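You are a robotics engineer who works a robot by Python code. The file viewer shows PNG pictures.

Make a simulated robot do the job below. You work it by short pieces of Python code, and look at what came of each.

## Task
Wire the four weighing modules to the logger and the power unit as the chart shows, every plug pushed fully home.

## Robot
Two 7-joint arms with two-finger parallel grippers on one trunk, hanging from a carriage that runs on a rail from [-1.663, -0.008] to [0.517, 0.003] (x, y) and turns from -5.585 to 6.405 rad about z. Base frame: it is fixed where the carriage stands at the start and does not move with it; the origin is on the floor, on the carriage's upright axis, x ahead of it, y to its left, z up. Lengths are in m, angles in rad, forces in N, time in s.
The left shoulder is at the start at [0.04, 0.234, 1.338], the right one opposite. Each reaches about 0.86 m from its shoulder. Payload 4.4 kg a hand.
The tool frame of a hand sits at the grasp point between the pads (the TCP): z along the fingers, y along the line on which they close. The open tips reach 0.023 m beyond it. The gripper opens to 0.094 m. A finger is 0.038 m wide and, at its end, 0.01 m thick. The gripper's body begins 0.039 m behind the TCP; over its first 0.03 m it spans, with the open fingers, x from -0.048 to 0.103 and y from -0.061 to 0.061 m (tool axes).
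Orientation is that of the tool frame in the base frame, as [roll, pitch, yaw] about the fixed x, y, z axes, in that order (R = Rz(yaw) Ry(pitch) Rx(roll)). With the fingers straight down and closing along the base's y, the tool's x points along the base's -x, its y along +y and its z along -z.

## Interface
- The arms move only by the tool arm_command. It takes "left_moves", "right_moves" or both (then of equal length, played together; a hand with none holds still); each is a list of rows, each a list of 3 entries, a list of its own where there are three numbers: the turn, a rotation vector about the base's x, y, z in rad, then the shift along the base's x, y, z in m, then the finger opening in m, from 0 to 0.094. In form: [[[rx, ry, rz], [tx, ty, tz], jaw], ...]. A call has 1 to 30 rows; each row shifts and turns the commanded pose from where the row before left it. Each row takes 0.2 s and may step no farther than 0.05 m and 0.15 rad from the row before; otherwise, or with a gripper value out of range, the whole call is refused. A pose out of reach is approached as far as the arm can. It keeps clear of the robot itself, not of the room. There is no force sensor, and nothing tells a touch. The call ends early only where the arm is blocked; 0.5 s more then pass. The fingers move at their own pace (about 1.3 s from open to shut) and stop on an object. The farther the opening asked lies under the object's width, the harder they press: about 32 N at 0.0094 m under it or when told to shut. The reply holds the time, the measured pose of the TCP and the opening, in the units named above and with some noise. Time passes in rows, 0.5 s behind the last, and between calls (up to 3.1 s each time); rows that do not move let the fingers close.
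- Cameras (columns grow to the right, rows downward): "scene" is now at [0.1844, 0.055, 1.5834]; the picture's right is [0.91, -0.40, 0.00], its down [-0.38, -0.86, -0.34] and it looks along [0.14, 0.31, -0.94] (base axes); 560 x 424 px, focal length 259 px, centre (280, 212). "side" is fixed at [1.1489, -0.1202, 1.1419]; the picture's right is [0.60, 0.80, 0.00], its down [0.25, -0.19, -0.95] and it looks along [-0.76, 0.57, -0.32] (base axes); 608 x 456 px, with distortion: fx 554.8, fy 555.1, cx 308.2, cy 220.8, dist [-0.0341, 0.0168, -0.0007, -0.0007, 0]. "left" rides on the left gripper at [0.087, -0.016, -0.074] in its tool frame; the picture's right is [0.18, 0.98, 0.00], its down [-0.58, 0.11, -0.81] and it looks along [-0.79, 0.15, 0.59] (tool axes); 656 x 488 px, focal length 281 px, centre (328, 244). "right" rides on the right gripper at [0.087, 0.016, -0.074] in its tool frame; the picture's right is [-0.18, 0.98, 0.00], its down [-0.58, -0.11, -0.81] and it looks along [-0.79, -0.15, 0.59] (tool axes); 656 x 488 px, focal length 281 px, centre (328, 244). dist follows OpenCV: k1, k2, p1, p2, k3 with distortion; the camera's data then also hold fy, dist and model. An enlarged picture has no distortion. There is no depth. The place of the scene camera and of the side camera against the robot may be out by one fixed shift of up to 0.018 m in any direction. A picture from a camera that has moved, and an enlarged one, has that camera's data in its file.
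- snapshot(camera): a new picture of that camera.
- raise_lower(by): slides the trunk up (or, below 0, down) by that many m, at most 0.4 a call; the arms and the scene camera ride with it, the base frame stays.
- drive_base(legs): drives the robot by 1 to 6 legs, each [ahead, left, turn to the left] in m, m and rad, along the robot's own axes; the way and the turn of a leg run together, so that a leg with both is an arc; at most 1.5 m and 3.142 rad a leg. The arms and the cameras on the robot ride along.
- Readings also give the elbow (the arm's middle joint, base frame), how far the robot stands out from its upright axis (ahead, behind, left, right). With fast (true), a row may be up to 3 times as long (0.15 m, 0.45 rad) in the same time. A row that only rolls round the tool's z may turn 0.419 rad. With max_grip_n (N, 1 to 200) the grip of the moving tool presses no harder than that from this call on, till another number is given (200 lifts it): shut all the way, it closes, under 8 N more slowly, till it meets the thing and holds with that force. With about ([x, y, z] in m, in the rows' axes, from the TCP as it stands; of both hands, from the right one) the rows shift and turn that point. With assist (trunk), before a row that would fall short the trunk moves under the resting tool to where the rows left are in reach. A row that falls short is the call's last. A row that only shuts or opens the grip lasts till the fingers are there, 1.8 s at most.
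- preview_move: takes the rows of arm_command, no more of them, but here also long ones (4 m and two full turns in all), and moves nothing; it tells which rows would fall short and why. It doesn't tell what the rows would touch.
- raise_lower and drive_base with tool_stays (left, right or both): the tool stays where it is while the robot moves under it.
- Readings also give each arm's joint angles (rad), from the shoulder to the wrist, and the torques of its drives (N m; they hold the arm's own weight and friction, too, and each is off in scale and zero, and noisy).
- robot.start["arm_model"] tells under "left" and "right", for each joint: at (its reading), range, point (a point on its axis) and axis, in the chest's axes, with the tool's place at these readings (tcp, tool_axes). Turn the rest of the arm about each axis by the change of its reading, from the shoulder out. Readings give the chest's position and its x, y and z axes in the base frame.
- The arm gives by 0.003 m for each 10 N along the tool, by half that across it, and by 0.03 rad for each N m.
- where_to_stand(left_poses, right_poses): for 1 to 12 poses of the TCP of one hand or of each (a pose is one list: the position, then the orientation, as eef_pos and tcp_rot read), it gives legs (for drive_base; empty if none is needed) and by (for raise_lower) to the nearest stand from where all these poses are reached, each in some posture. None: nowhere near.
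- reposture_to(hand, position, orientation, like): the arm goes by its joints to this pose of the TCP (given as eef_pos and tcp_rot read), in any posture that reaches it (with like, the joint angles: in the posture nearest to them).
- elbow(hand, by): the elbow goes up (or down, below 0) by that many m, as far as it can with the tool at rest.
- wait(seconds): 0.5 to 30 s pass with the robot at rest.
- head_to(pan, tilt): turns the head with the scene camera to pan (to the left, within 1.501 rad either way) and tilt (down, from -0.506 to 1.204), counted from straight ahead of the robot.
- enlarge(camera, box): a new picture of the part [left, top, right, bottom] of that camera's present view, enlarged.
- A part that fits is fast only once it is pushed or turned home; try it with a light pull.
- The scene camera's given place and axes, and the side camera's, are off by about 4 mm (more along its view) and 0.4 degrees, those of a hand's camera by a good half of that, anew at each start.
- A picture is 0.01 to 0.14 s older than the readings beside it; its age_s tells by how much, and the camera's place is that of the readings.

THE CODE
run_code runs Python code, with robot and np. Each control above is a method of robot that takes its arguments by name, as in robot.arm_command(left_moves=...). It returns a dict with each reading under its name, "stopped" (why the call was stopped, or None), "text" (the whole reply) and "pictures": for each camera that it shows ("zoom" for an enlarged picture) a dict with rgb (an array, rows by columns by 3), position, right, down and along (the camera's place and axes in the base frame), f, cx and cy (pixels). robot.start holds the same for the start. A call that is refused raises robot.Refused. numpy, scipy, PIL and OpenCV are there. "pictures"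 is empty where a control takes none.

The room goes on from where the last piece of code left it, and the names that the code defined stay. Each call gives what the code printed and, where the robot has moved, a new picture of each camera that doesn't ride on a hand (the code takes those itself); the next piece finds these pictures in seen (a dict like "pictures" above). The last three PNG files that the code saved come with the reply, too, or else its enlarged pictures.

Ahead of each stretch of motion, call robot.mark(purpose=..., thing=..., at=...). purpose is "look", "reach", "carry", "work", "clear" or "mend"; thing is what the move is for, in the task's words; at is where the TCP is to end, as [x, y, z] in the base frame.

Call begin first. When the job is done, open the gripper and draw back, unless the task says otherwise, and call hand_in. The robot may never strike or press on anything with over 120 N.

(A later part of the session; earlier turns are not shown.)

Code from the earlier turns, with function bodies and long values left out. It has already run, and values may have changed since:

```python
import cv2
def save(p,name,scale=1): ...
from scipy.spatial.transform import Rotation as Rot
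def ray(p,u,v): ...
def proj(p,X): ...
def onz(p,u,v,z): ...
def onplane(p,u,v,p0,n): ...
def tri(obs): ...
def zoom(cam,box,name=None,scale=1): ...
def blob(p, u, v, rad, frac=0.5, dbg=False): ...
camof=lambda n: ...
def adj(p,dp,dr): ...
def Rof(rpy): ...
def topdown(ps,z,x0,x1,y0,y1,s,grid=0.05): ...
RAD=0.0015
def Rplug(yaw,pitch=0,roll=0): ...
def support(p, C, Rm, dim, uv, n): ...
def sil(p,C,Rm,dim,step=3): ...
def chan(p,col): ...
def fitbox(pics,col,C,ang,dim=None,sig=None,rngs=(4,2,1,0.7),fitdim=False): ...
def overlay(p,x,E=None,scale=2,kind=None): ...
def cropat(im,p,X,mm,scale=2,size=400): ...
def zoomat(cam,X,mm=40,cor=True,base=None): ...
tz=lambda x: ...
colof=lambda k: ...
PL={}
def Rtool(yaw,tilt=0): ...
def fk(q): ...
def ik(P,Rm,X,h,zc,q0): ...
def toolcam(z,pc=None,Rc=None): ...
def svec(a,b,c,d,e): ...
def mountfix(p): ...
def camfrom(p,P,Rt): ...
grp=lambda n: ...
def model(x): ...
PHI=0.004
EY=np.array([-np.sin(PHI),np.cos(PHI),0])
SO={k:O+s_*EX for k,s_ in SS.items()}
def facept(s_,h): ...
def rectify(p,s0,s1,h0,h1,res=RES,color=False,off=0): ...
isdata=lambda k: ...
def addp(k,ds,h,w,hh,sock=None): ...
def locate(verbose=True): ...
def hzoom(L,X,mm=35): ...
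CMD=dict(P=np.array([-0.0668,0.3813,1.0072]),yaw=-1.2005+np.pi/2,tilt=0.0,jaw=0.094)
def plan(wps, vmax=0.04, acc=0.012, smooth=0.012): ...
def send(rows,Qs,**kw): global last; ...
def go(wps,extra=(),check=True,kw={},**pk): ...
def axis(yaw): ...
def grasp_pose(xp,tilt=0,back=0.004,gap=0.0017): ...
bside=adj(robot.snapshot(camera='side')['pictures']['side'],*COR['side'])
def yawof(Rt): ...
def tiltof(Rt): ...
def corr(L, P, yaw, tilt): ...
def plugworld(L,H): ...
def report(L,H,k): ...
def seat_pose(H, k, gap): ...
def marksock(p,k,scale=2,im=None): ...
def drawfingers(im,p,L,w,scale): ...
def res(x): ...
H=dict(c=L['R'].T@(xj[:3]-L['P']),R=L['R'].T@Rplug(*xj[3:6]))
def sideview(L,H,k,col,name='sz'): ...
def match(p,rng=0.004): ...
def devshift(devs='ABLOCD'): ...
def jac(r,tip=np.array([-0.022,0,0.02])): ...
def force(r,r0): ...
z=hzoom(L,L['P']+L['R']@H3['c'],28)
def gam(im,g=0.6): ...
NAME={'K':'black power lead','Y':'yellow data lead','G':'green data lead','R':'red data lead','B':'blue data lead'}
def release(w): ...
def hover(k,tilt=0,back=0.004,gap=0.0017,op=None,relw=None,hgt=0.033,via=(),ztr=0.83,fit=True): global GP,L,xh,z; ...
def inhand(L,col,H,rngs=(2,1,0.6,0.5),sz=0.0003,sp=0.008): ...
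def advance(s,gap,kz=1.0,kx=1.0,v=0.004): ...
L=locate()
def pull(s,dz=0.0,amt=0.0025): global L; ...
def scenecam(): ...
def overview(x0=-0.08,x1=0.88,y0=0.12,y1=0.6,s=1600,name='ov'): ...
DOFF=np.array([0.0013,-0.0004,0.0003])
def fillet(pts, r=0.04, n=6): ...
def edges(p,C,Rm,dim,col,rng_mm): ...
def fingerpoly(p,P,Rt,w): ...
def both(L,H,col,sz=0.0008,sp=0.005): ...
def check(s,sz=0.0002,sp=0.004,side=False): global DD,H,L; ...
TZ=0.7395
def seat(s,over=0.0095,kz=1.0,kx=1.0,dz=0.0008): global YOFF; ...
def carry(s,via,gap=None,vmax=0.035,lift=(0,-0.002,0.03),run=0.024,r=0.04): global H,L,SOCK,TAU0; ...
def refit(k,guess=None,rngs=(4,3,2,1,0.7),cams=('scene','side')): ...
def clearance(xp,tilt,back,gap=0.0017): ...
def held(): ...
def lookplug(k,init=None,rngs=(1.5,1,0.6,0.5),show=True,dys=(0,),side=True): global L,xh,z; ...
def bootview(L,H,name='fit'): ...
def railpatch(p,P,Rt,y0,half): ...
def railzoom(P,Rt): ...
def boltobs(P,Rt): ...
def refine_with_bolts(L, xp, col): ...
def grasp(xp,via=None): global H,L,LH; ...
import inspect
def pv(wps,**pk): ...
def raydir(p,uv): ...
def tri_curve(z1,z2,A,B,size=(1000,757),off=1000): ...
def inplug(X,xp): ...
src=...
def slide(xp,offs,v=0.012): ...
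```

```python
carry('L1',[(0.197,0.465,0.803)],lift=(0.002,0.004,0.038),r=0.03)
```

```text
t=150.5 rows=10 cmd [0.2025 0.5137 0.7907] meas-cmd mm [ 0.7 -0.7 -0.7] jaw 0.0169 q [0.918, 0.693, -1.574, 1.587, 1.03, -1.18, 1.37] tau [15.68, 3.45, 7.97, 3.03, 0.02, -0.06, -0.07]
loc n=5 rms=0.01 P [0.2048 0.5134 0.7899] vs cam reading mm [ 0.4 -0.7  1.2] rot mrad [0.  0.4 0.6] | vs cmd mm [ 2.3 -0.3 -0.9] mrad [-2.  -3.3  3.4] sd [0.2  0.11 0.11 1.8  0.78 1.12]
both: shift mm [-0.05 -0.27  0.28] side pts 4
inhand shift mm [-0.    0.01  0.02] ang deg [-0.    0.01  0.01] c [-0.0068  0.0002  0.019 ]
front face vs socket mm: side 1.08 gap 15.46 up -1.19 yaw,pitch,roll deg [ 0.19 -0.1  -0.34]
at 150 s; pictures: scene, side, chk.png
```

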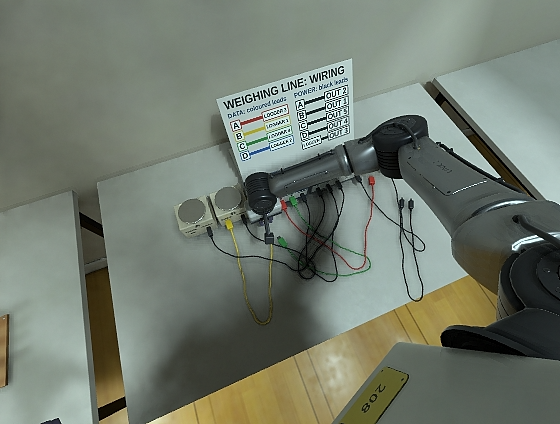

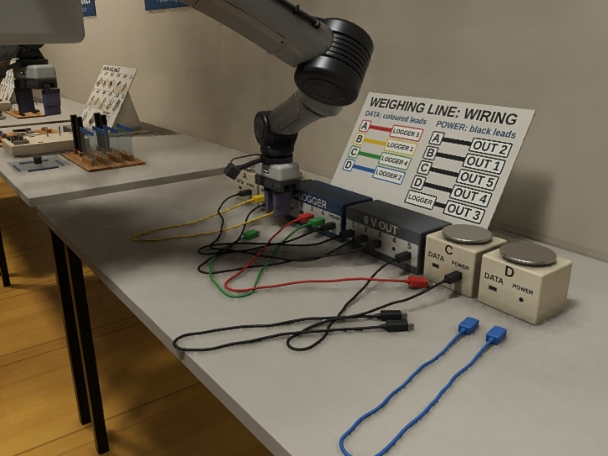

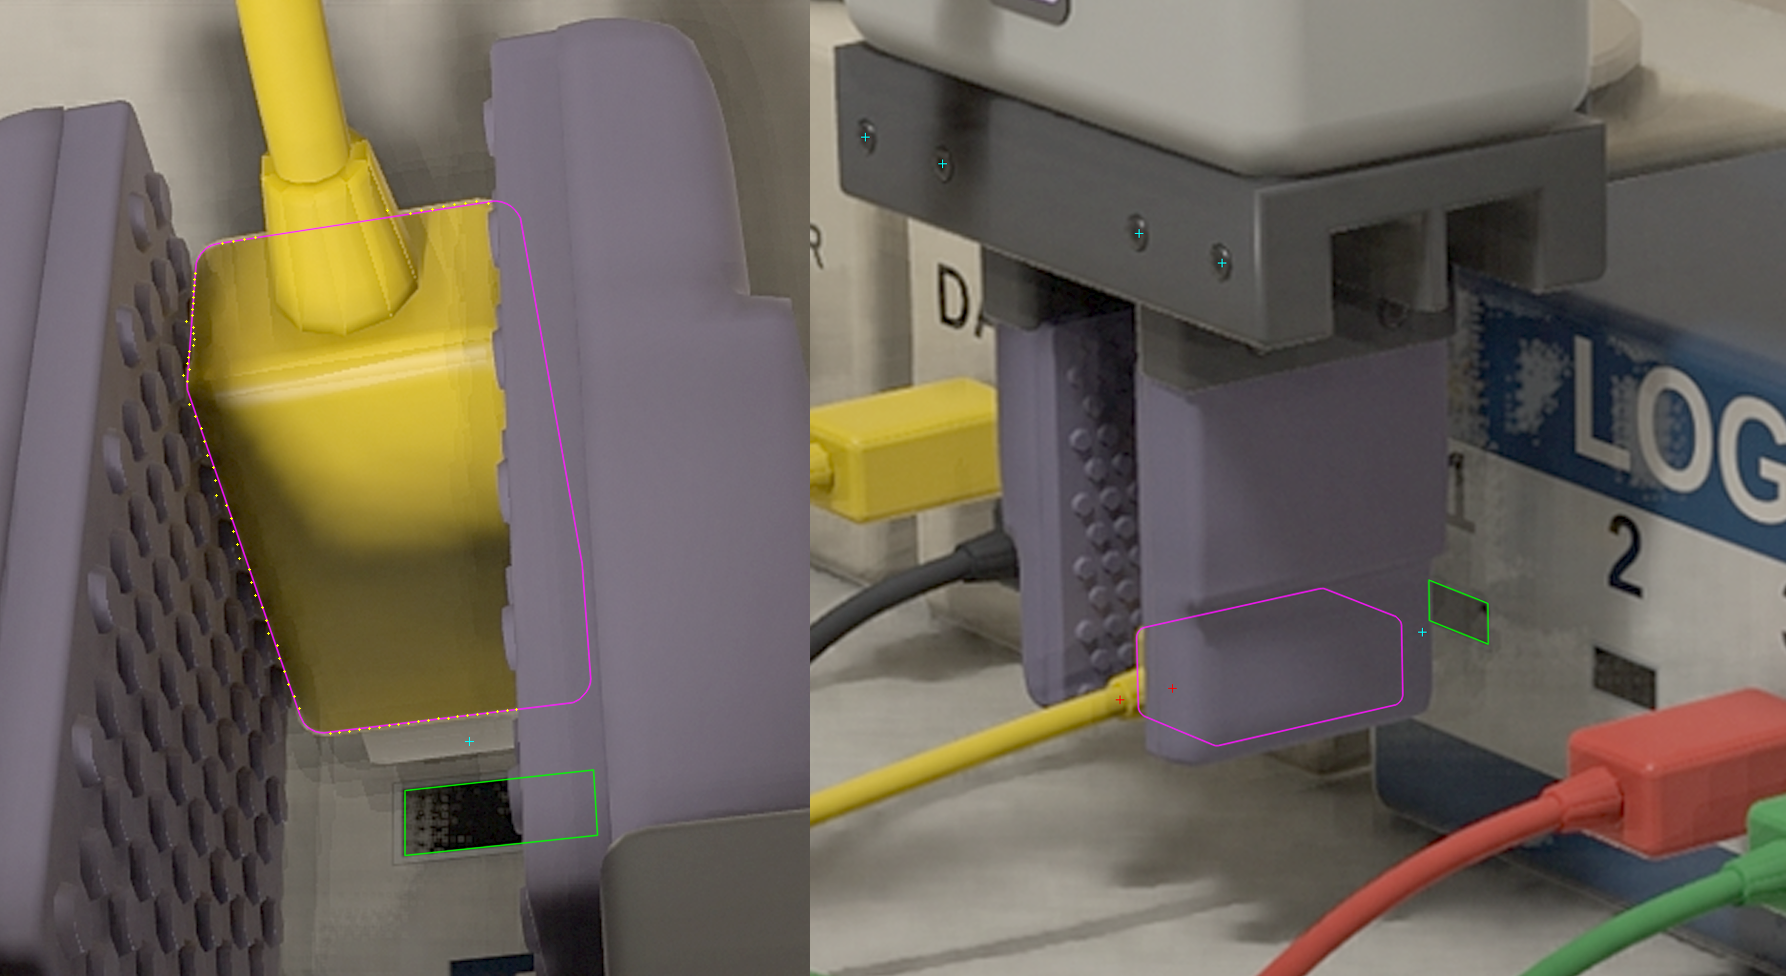

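```python
ok=seat('L1',kz=0.95,kx=0.95)
print(ok)
overview()
```

```text
t=152.1 rows=6 cmd [0.2014 0.5387 0.7927] meas-cmd mm [ 1.8 -9.5 -1.8] jaw 0.0169 q [0.932, 0.677, -1.555, 1.52, 1.073, -1.178, 1.307] tau [20.59, 7.8, 10.53, -1.05, -2.18, 0.71, -0.16]
force N [-0.2 14.  -3.6] resid [-0.1   0.97 -0.1   0.39  0.01  0.1  -0.09]
loc n=10 rms=0.05 P [0.2036 0.5297 0.7909] vs cam reading mm [ 1.8 -2.5  2.1] rot mrad [ 0.2 -0.   0.1] | vs cmd mm [ 2.3 -9.  -1.7] mrad [-11.6  -0.    0.1] sd [0.11 0.07 0.07 1.76 0.72 0.92]
inhand shift mm [-0.03 -0.02 -0.  ] ang deg [-0.01  0.02  0.  ] c [-0.0068  0.0002  0.019 ]
front face vs socket mm: side -0.08 gap -0.65 up -0.35 yaw,pitch,roll deg [-0.01 -0.64 -0.14]
t=152.9 rows=3 cmd [0.2014 0.5272 0.7919] meas-cmd mm [ 1.8  1.7 -1.2] jaw 0.0168 q [0.944, 0.682, -1.587, 1.539, 1.063, -1.162, 1.339] tau [15.13, 2.85, 7.44, 4.89, 0.62, -0.27, -0.04]
force N [ 0.4 -4.4  3.2] resid [ 0.12  0.23 -0.24  0.26 -0.04  0.03  0.02]
loc n=10 rms=0.05 P [0.2036 0.5294 0.7906] vs cam reading mm [ 1.5 -2.9  0.5] rot mrad [ 0.1  0.5 -0.6] | vs cmd mm [ 2.2  2.2 -1.2] mrad [ 2.1  0.9 -2. ] sd [0.11 0.07 0.07 1.76 0.71 0.93]
inhand shift mm [-0.03  0.01 -0.  ] ang deg [-0.01  0.01  0.01] c [-0.0068  0.0002  0.019 ]
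front face vs socket mm: side -0.06 gap -0.66 up -0.33 yaw,pitch,roll deg [-0.14  0.16 -0.08]
moved under pull mm -0.01
True
at 153 s; pictures: scene, side, chk.png, ov.png
```

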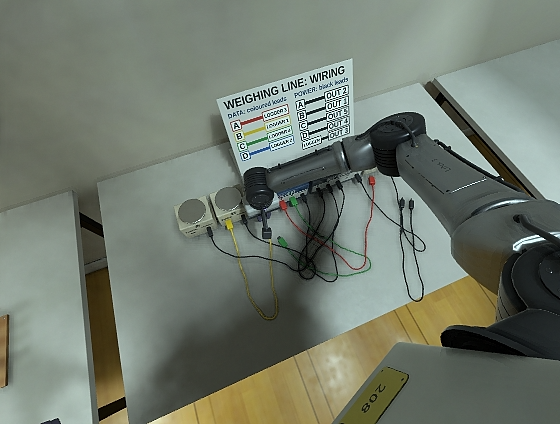

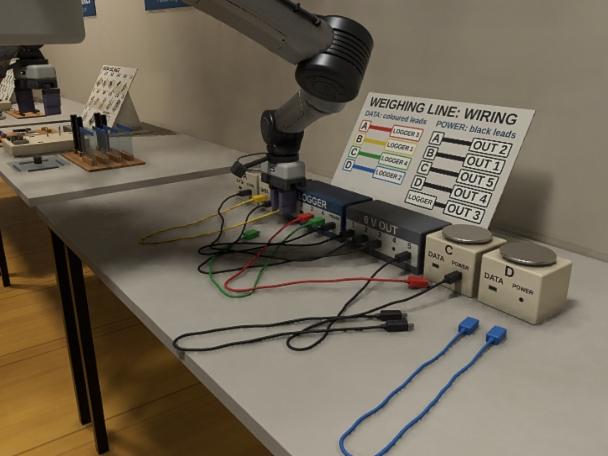

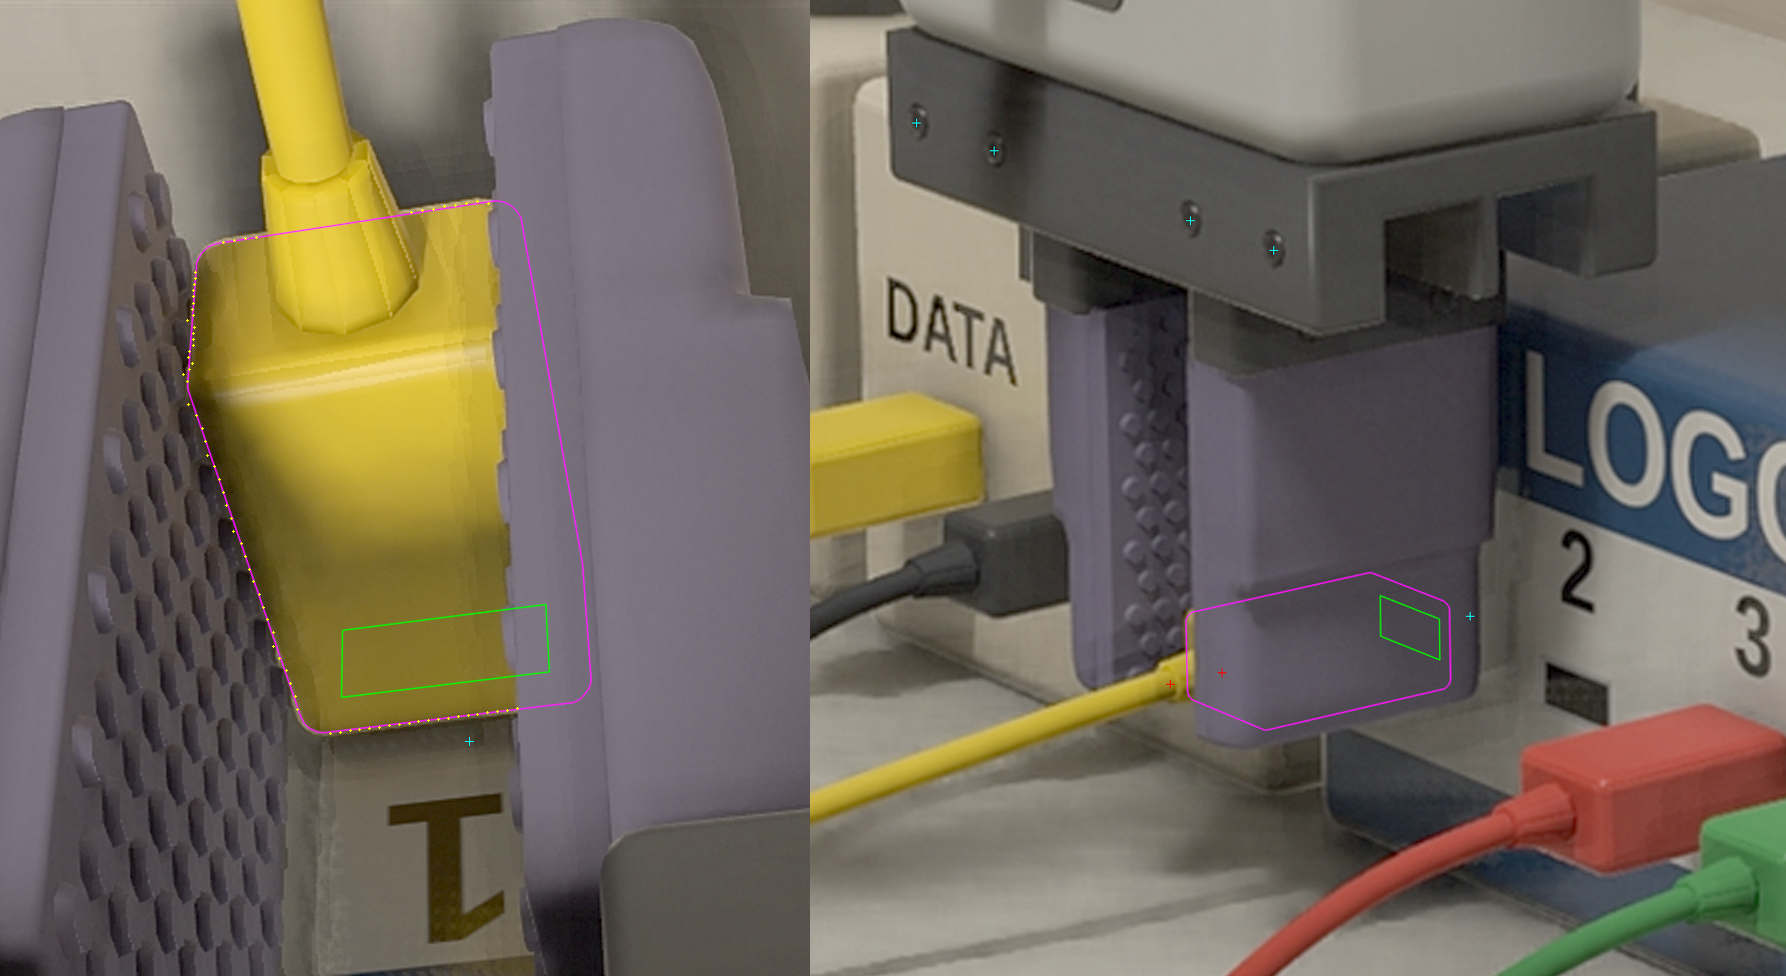

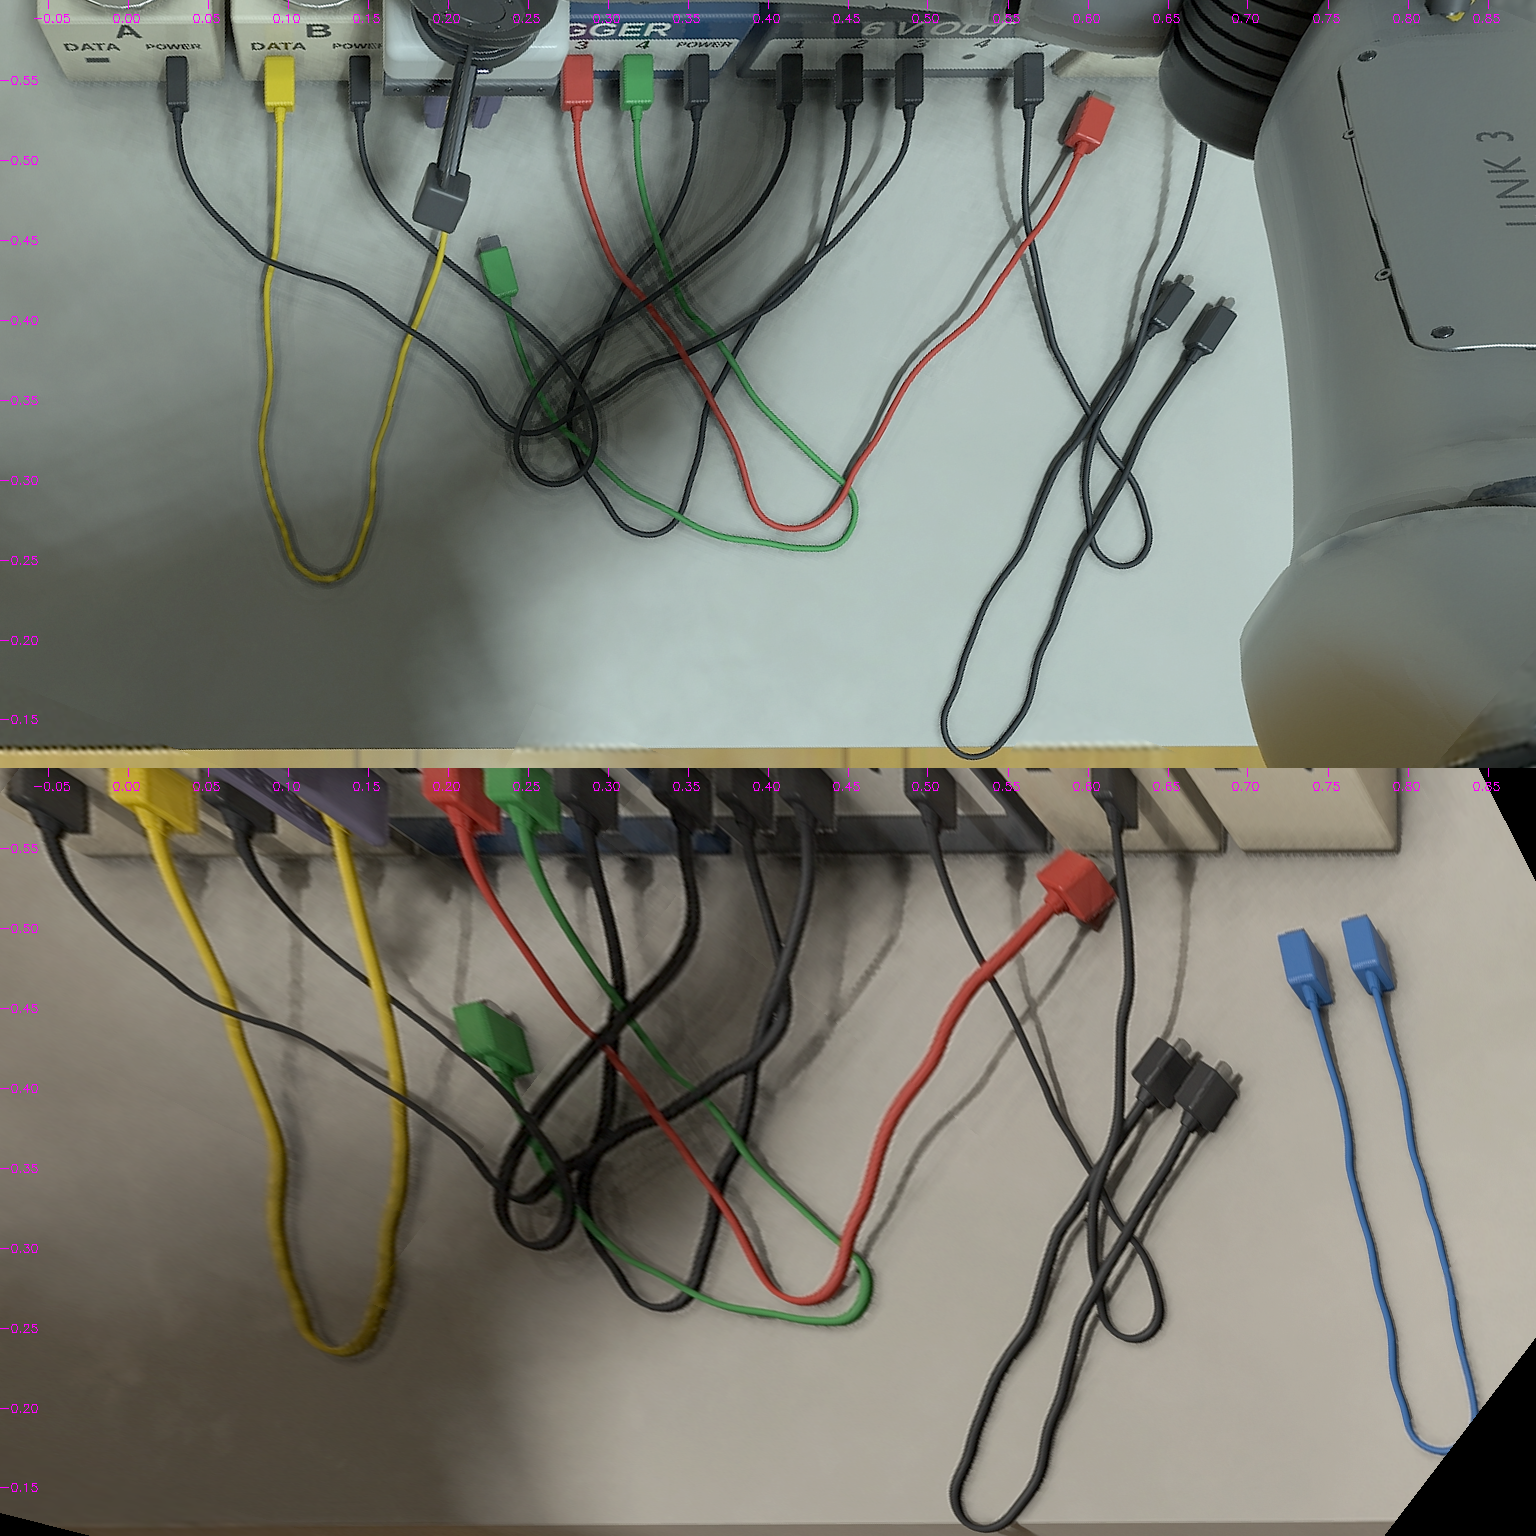

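```python
im=refit('Rb',guess=(0.601,0.521,-22)); save(im,'fit')
for t,b in ((6,0.009),(8,0.009),(9,0.009),(10,0.009),(9,0.011)):
    print(t,b); clearance(PL['Rb'],np.radians(t),b)
```

```text
Rb [0.5988 0.5197 0.7463] [-22.7  -0.    0. ] 65
6 0.009
['box dy -0.6 dz -3.2', 'rail dy 8.4 dz -12.4', 'body dy 4.9 dz 7.0']
8 0.009
['box dy 1.7 dz -1.1', 'rail dy 10.4 dz -11.1', 'body dy 7.5 dz 8.4']
9 0.009
['box dy 2.9 dz -0.2', 'rail dy 11.4 dz -10.5', 'body dy 8.8 dz 9.0']
10 0.009
['box dy 4.1 dz 0.8', 'rail dy 12.4 dz -9.9', 'body dy 10.1 dz 9.7']
9 0.011
['box dy 4.8 dz -0.2', 'rail dy 13.3 dz -10.5', 'body dy 10.7 dz 9.0']
at 153 s; pictures: fit.png
```

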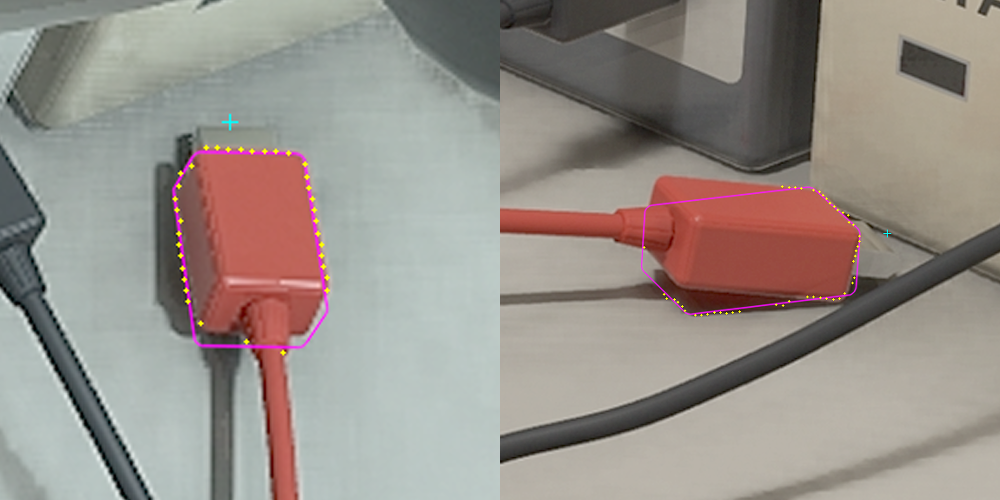

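```python
b,n=scenecam(); C=np.array([0.5988,0.5197,0.7485])
ps=[zoomat(c,C,base={'scene':b,'side':bside}[c]) for c in ('scene','side')]
xr,E=fitbox(ps,'r' if colof('Rb')=='r' else colof('Rb'),C,[np.radians(-22.7),np.radians(-10),0],sig=[.004,.004,.002,.1,.1,.05],rngs=(3,2,1,0.7,0.5))
print(xr[:3],np.degrees(xr[3:6]))
Rm=Rplug(*xr[3:6])
for nm,q in (('front bottom',[0,0.015,-0.006]),('rear bottom',[0,-0.015,-0.006]),('tongue tip bottom',[0,0.027,-0.0022])): print(nm,(xr[:3]+Rm@q-[0,0,TZ]).round(4))
save(np.hstack([cropat(gam(overlay(p,xr,E)),p,xr[:3],40,size=700) for p in ps]),'fit')
```

```text
[0.5981 0.52   0.7484] [-28.8899 -11.0454  -1.6634]
front bottom [0.6048 0.5318 0.0001]
rear bottom [0.5906 0.5061 0.0059]
tongue tip bottom [0.6108 0.5428 0.0015]
at 153 s; pictures: fit.png
```

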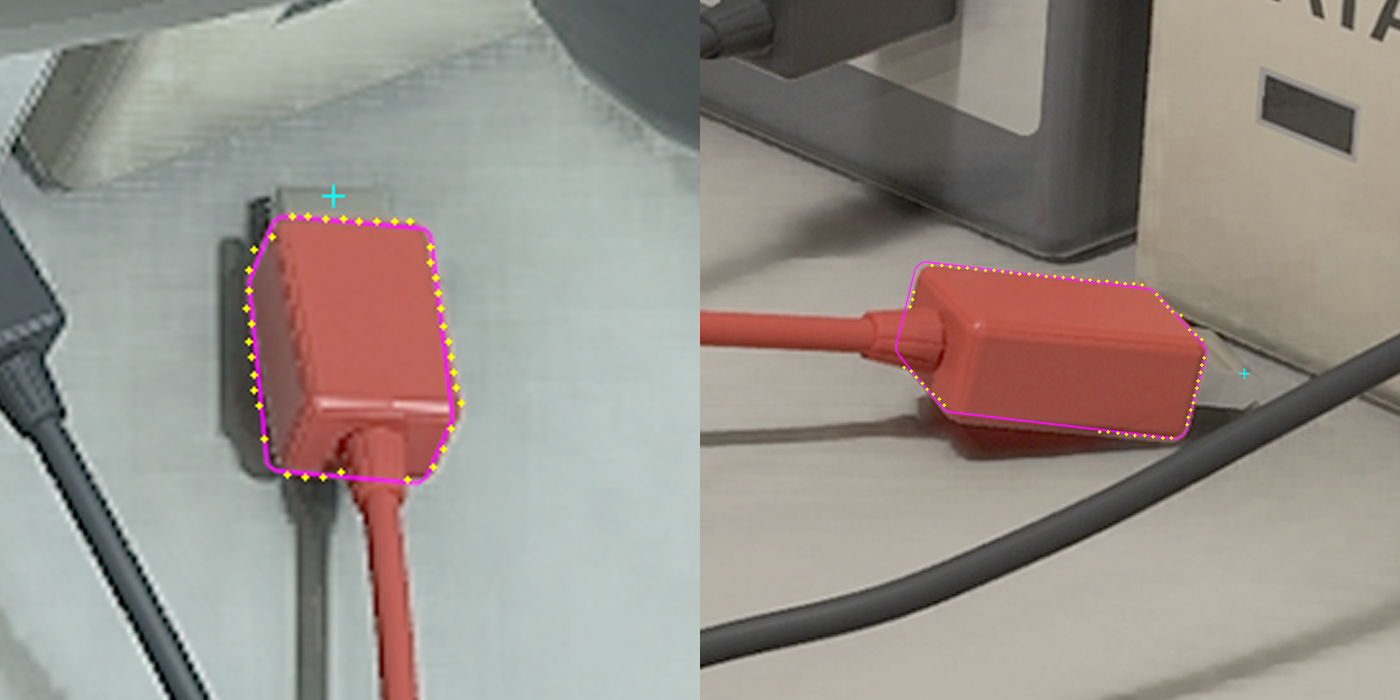

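```python
PL['Rb']=xr.copy()
for t,b,g in ((4,0.012,0.004),(5,0.011,0.0035),(6,0.011,0.003),(7,0.010,0.0025),(7,0.011,0.0025),(8,0.010,0.002)):
    print(t,b,g,end=' '); clearance(xr,np.radians(t),b,g)
print(SO['Ad'],PHI,DOFF)
```

```text
4 0.012 0.004 ['box dy -1.2 dz -3.0', 'rail dy 4.4 dz -11.5', 'body dy 0.2 dz 7.8']
5 0.011 0.0035 ['box dy -1.0 dz -2.4', 'rail dy 4.5 dz -11.3', 'body dy 0.6 dz 8.0']
6 0.011 0.003 ['box dy 0.1 dz -1.9', 'rail dy 5.4 dz -11.1', 'body dy 1.8 dz 8.3']
7 0.01 0.0025 ['box dy 0.3 dz -1.3', 'rail dy 5.5 dz -11.0', 'body dy 2.2 dz 8.5']
7 0.011 0.0025 ['box dy 1.2 dz -1.3', 'rail dy 6.4 dz -11.0', 'body dy 3.1 dz 8.5']
8 0.01 0.002 ['box dy 1.4 dz -0.8', 'rail dy 6.5 dz -10.8', 'body dy 3.5 dz 8.7']
[-0.0136  0.5498  0.772 ] 0.004 [ 0.0013 -0.0004  0.0003]
at 153 s; pictures: none, as the robot has not moved
```

```python
def lookplug_p(k):
    global L,z,xh
    xp=PL[k]; L=locate(); z=hzoom(L,xp[:3]); z['occ']=fingerpoly(z,L['P'],L['R'],CMD['jaw']-0.001)
    xh,E=fitbox([z,zoomat('side',xp[:3],base=bside)],colof(k),xp[:3],xp[3:6],sig=[.003,.003,.0005,.06,.03,.03],rngs=(1.5,1,0.6,0.5))
    print(k,'fit',xh[:3],np.degrees(xh[3:6]).round(1),'moved mm',((xh[:3]-xp[:3])*1000).round(1),[len(e) for _,_,e in E])
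    save(np.hstack([gam(overlay(z,xh,E),0.7)[:,150:1150],cv2.resize(gam(L['base']['rgb'],0.8)[:330,130:530],(1183,976),interpolation=cv2.INTER_CUBIC)]),'hz',0.8)
hover('Rb',tilt=np.radians(8),back=0.012,gap=0.003,relw=0.025,fit=False)
lookplug_p('Rb'); clearance(xh,np.radians(8),0.012,0.003)
```

```text
t=153.8 rows=1 cmd [0.2014 0.5272 0.7919] meas-cmd mm [ 1.2  0.4 -1.8] jaw 0.0247 q [0.942, 0.684, -1.587, 1.546, 1.059, -1.162, 1.344] tau [15.75, 3.69, 8.1, 3.22, 0.06, -0.05, -0.08]
t=157.0 rows=14 cmd [0.5876 0.5038 0.8006] meas-cmd mm [-0.8 -0.6  0.2] jaw 0.0259 q [0.691, 1.417, -1.567, 1.656, 1.089, -0.696, 1.398] tau [6.46, 14.93, 6.44, 1.2, -0.08, 0.01, -0.07]
loc n=5 rms=0.03 P [0.5885 0.5032 0.8001] vs cam reading mm [ 1.6 -3.3  0.6] rot mrad [-0.1 -0.   0.2] | vs cmd mm [ 0.9 -0.6 -0.5] mrad [-2.7  0.7 -3.7] sd [0.11 0.22 0.17 1.78 1.34 1.62]
Rb fit [0.5983 0.5197 0.7487] [-28.9 -11.5  -0.4] moved mm [ 0.2 -0.4  0.4] [92, 51]
['box dy 3.5 dz 0.2', 'rail dy 8.5 dz -9.8', 'body dy 5.6 dz 9.7']
at 157 s; pictures: scene, side, hz.png
```

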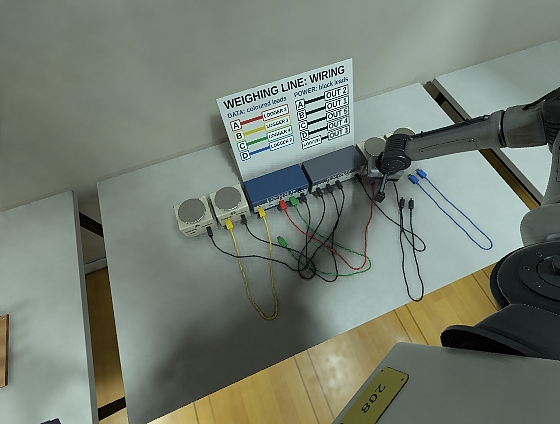

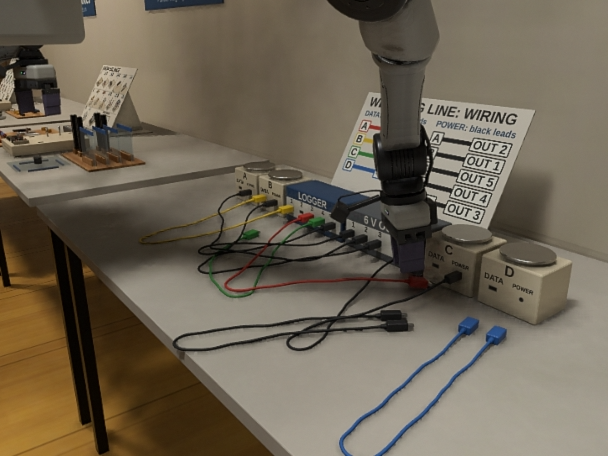

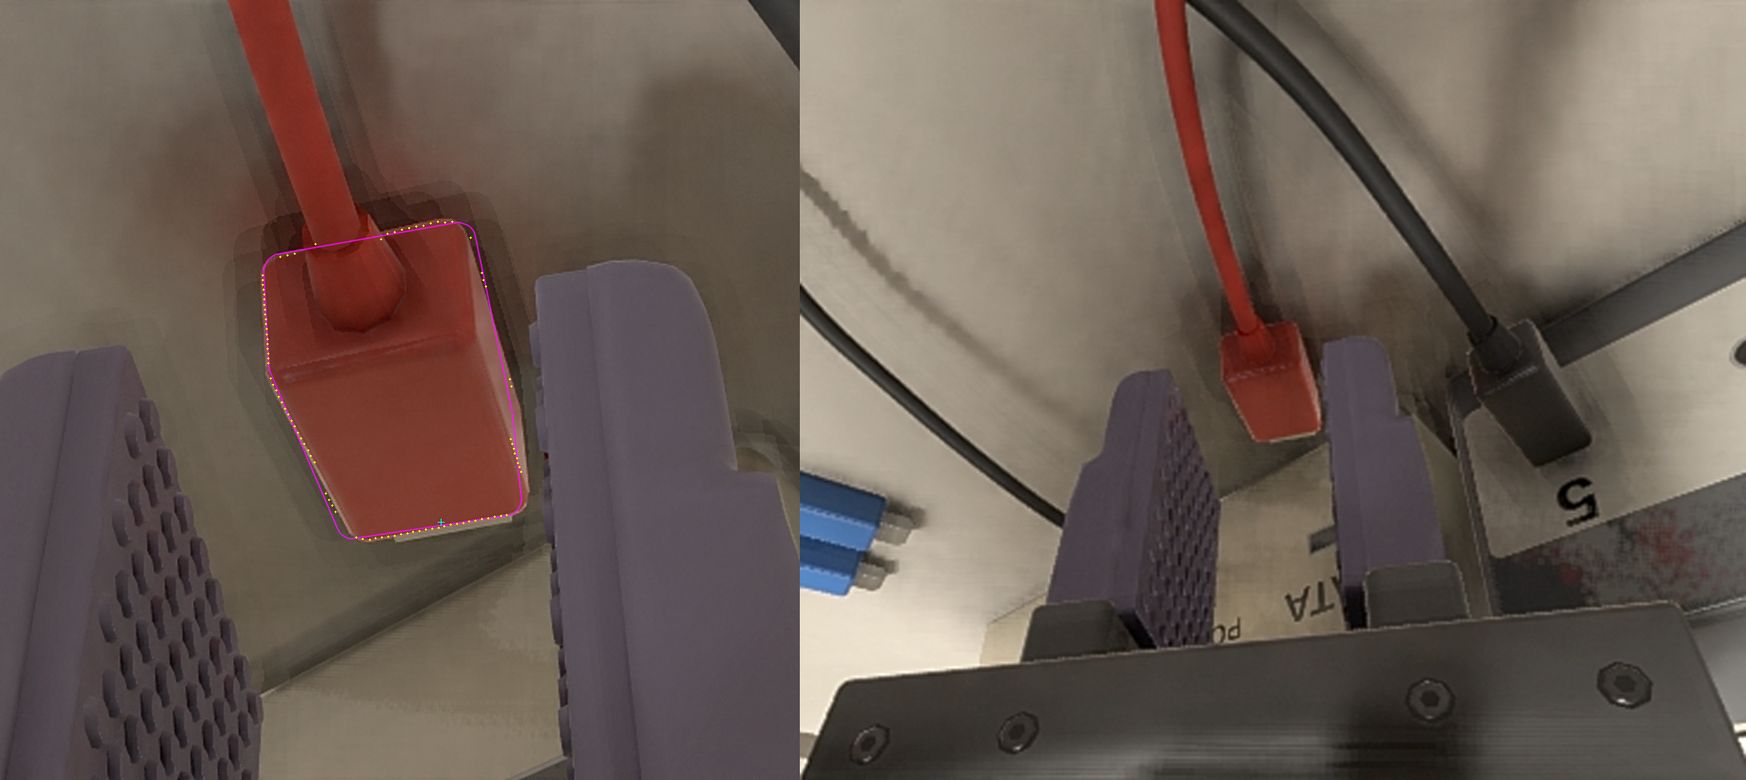

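```python
zs_=zoomat('side',xh[:3],base=bside); best=None
for dy in (0,0.03,0.05,0.07):
    xf,E=fitbox([z,zs_],colof('Rb'),xh[:3],xh[3:6]+[dy,0,0],sig=[.003,.003,.0005,.06,.03,.01],rngs=(1.5,1,0.6,0.5))
    sc_=sum((np.abs(N@(xf[:3]-p['position'])+np.abs(N@Rplug(*xf[3:6]))@(xf[6:]-RAD)+RAD)<0.00025).sum() for p,N,e in E)
    print(dy,xf[:3],np.degrees(xf[3:6]).round(1),sc_)
    if best is None or sc_>best[0]: best=(sc_,xf,E)
_,xh,E=best
save(np.hstack([cropat(gam(overlay(p,xh,E)),p,xh[:3],25,size=700) for p in (z,zs_)]),'fit')
src=inspect.getsource(grasp).replace('def grasp(','def grasp_p(').replace('np.r_[xp[:2],ZP]-P','xp[:3]-P').replace('Rplug(yawof(Rt))','Rplug(yawof(Rt),xp[4])').replace('sz=0.00015,sp=0.004','sz=0.0004,sp=0.02')
exec(src)
grasp_p(xh); print(held(), np.degrees(Rot.from_matrix(L['R']@H['R']).as_euler('ZXY')))
```

```text
0 [0.5983 0.5197 0.7488] [-28.7 -11.4  -0.1] 115
0.03 [0.5981 0.5199 0.7486] [-27.  -11.1  -0.2] 127
0.05 [0.598  0.52   0.7486] [-26.4 -11.5  -0. ] 140
0.07 [0.598  0.5201 0.7486] [-26.1 -11.4  -0.2] 134
t=158.8 rows=5 cmd [0.5887 0.5035 0.7683] meas-cmd mm [-0.4 -1.  -1.1] jaw 0.0167 q [0.688, 1.346, -1.632, 1.564, 1.058, -0.616, 1.382] tau [7.2, 13.62, 5.96, 1.03, 0.02, -0.02, -0.17]
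loc n=2 rms=0.02 P [0.589  0.5031 0.7666] vs cam reading mm [ 1.4 -0.9  0.6] rot mrad [-0.1 -0.   0.1] | vs cmd mm [ 0.3 -0.4 -1.7] mrad [ 2.1 -0.6 -0.2] sd [0.2  0.99 0.41 1.8  1.77 1.79]
bolts []
TCP z 0.7666 with bolts 0.7673 planned 0.7679
inhand shift mm [-0.03  1.4   0.15] ang deg [-0.    1.27  0.02] c [-0.0176  0.0003  0.0215]
True [-26.2111 -10.2058   0.0161]
at 159 s; pictures: scene, side, fit.png, hz.png
```

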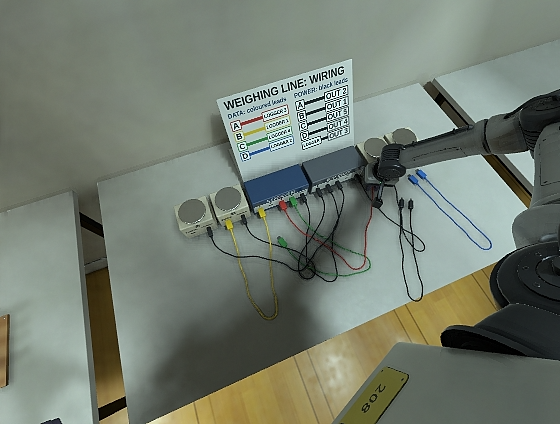

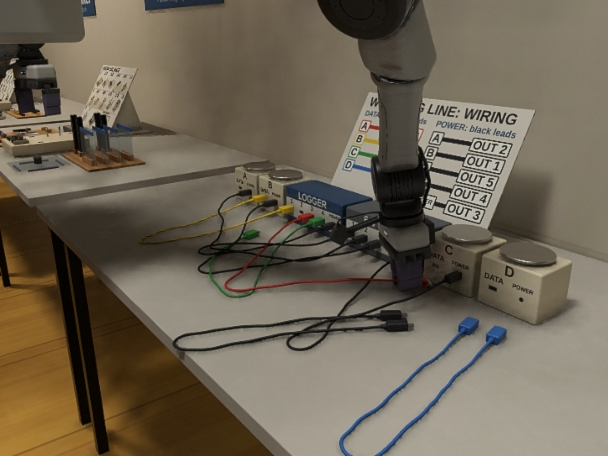

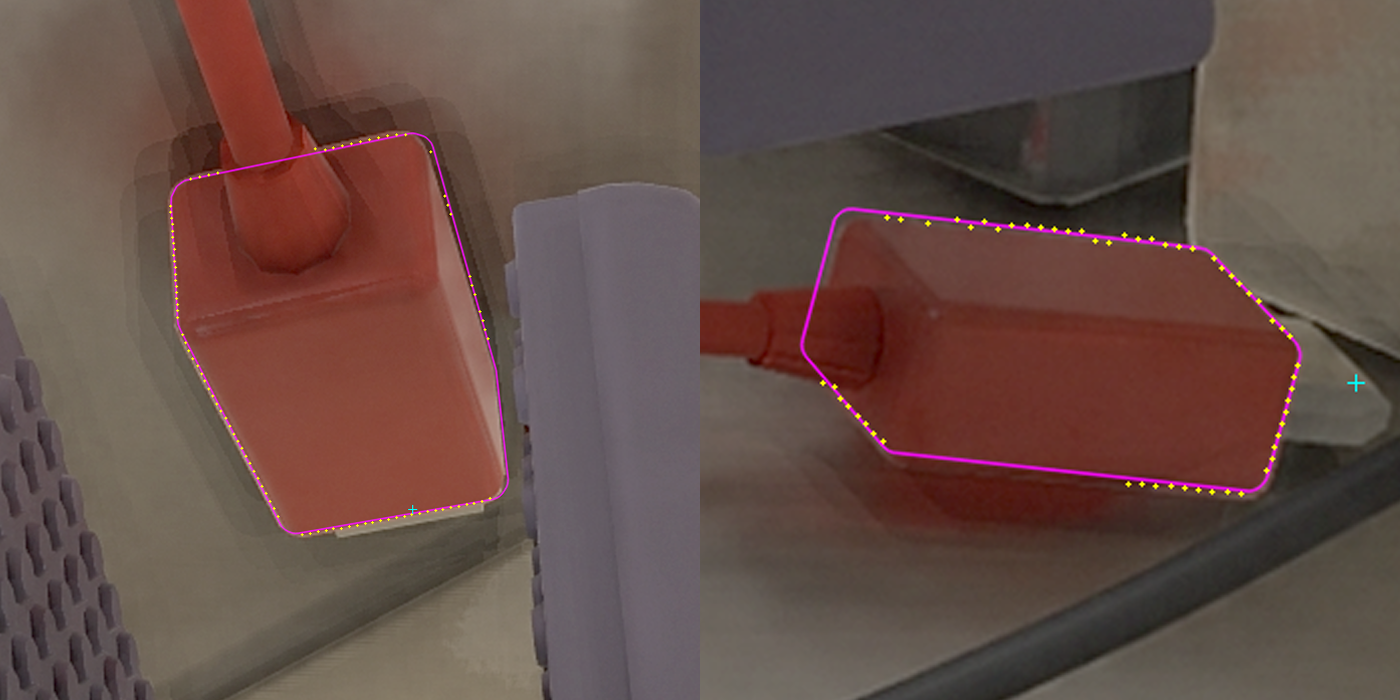

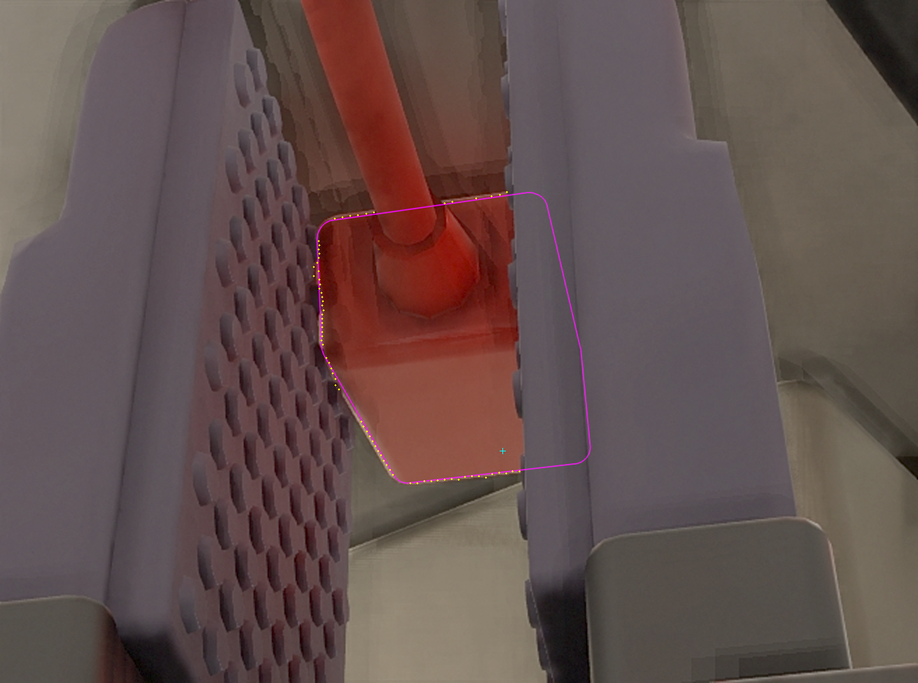

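```python
assert held()
Ps,ys,ts=seat_pose(H,'Ad',0.0155); print(Ps,np.degrees([ys,ts]))
robot.mark(purpose='carry',thing='red data plug to module A DATA',at=Ps.tolist())
P0=CMD['P'].copy(); y0,t0=CMD['yaw'],CMD['tilt']
pts=fillet([P0,P0+[-0.004,-0.012,0.045],np.array([0.50,0.43,0.865]),np.array([0.30,0.385,0.875]),np.array([0.10,0.39,0.865])],0.06)
d=np.cumsum([np.linalg.norm(b-a) for a,b in zip([P0]+pts[:-1],pts)]); f=np.clip((d-0.02)/(d[-1]-0.02),0,1)
w=[(p_,y0+(ys-y0)*fi,t0+(ts-t0)*fi,0.0,0.012 if di<0.02 else 0.035) for p_,fi,di in zip(pts,f,d)]
print(pv(w+[(np.array([-0.012,0.44,0.815]),ys,ts,0.0),(Ps+EY*0.026,ys,ts,0.0)],vmax=0.04,smooth=0.001))
go(w,vmax=0.035,smooth=0.001)
z2=zoom('side',[130,140,400,340]); save(gam(np.asarray(z2['rgb'])),'x',2)
overview()
```

```text
[-0.0131  0.4958  0.7869] [ 0.2364 18.4858]
True
t=163.0 rows=19 cmd [0.1   0.39  0.865] meas-cmd mm [ 0.5 -1.7  0. ] jaw 0.0167 q [0.878, 0.48, -1.593, 1.997, 0.565, -1.625, 1.915] tau [14.14, 0.69, 7.36, 5.65, -0.12, -0.15, -0.02]
at 163 s; pictures: scene, side, x.png, ov.png
```

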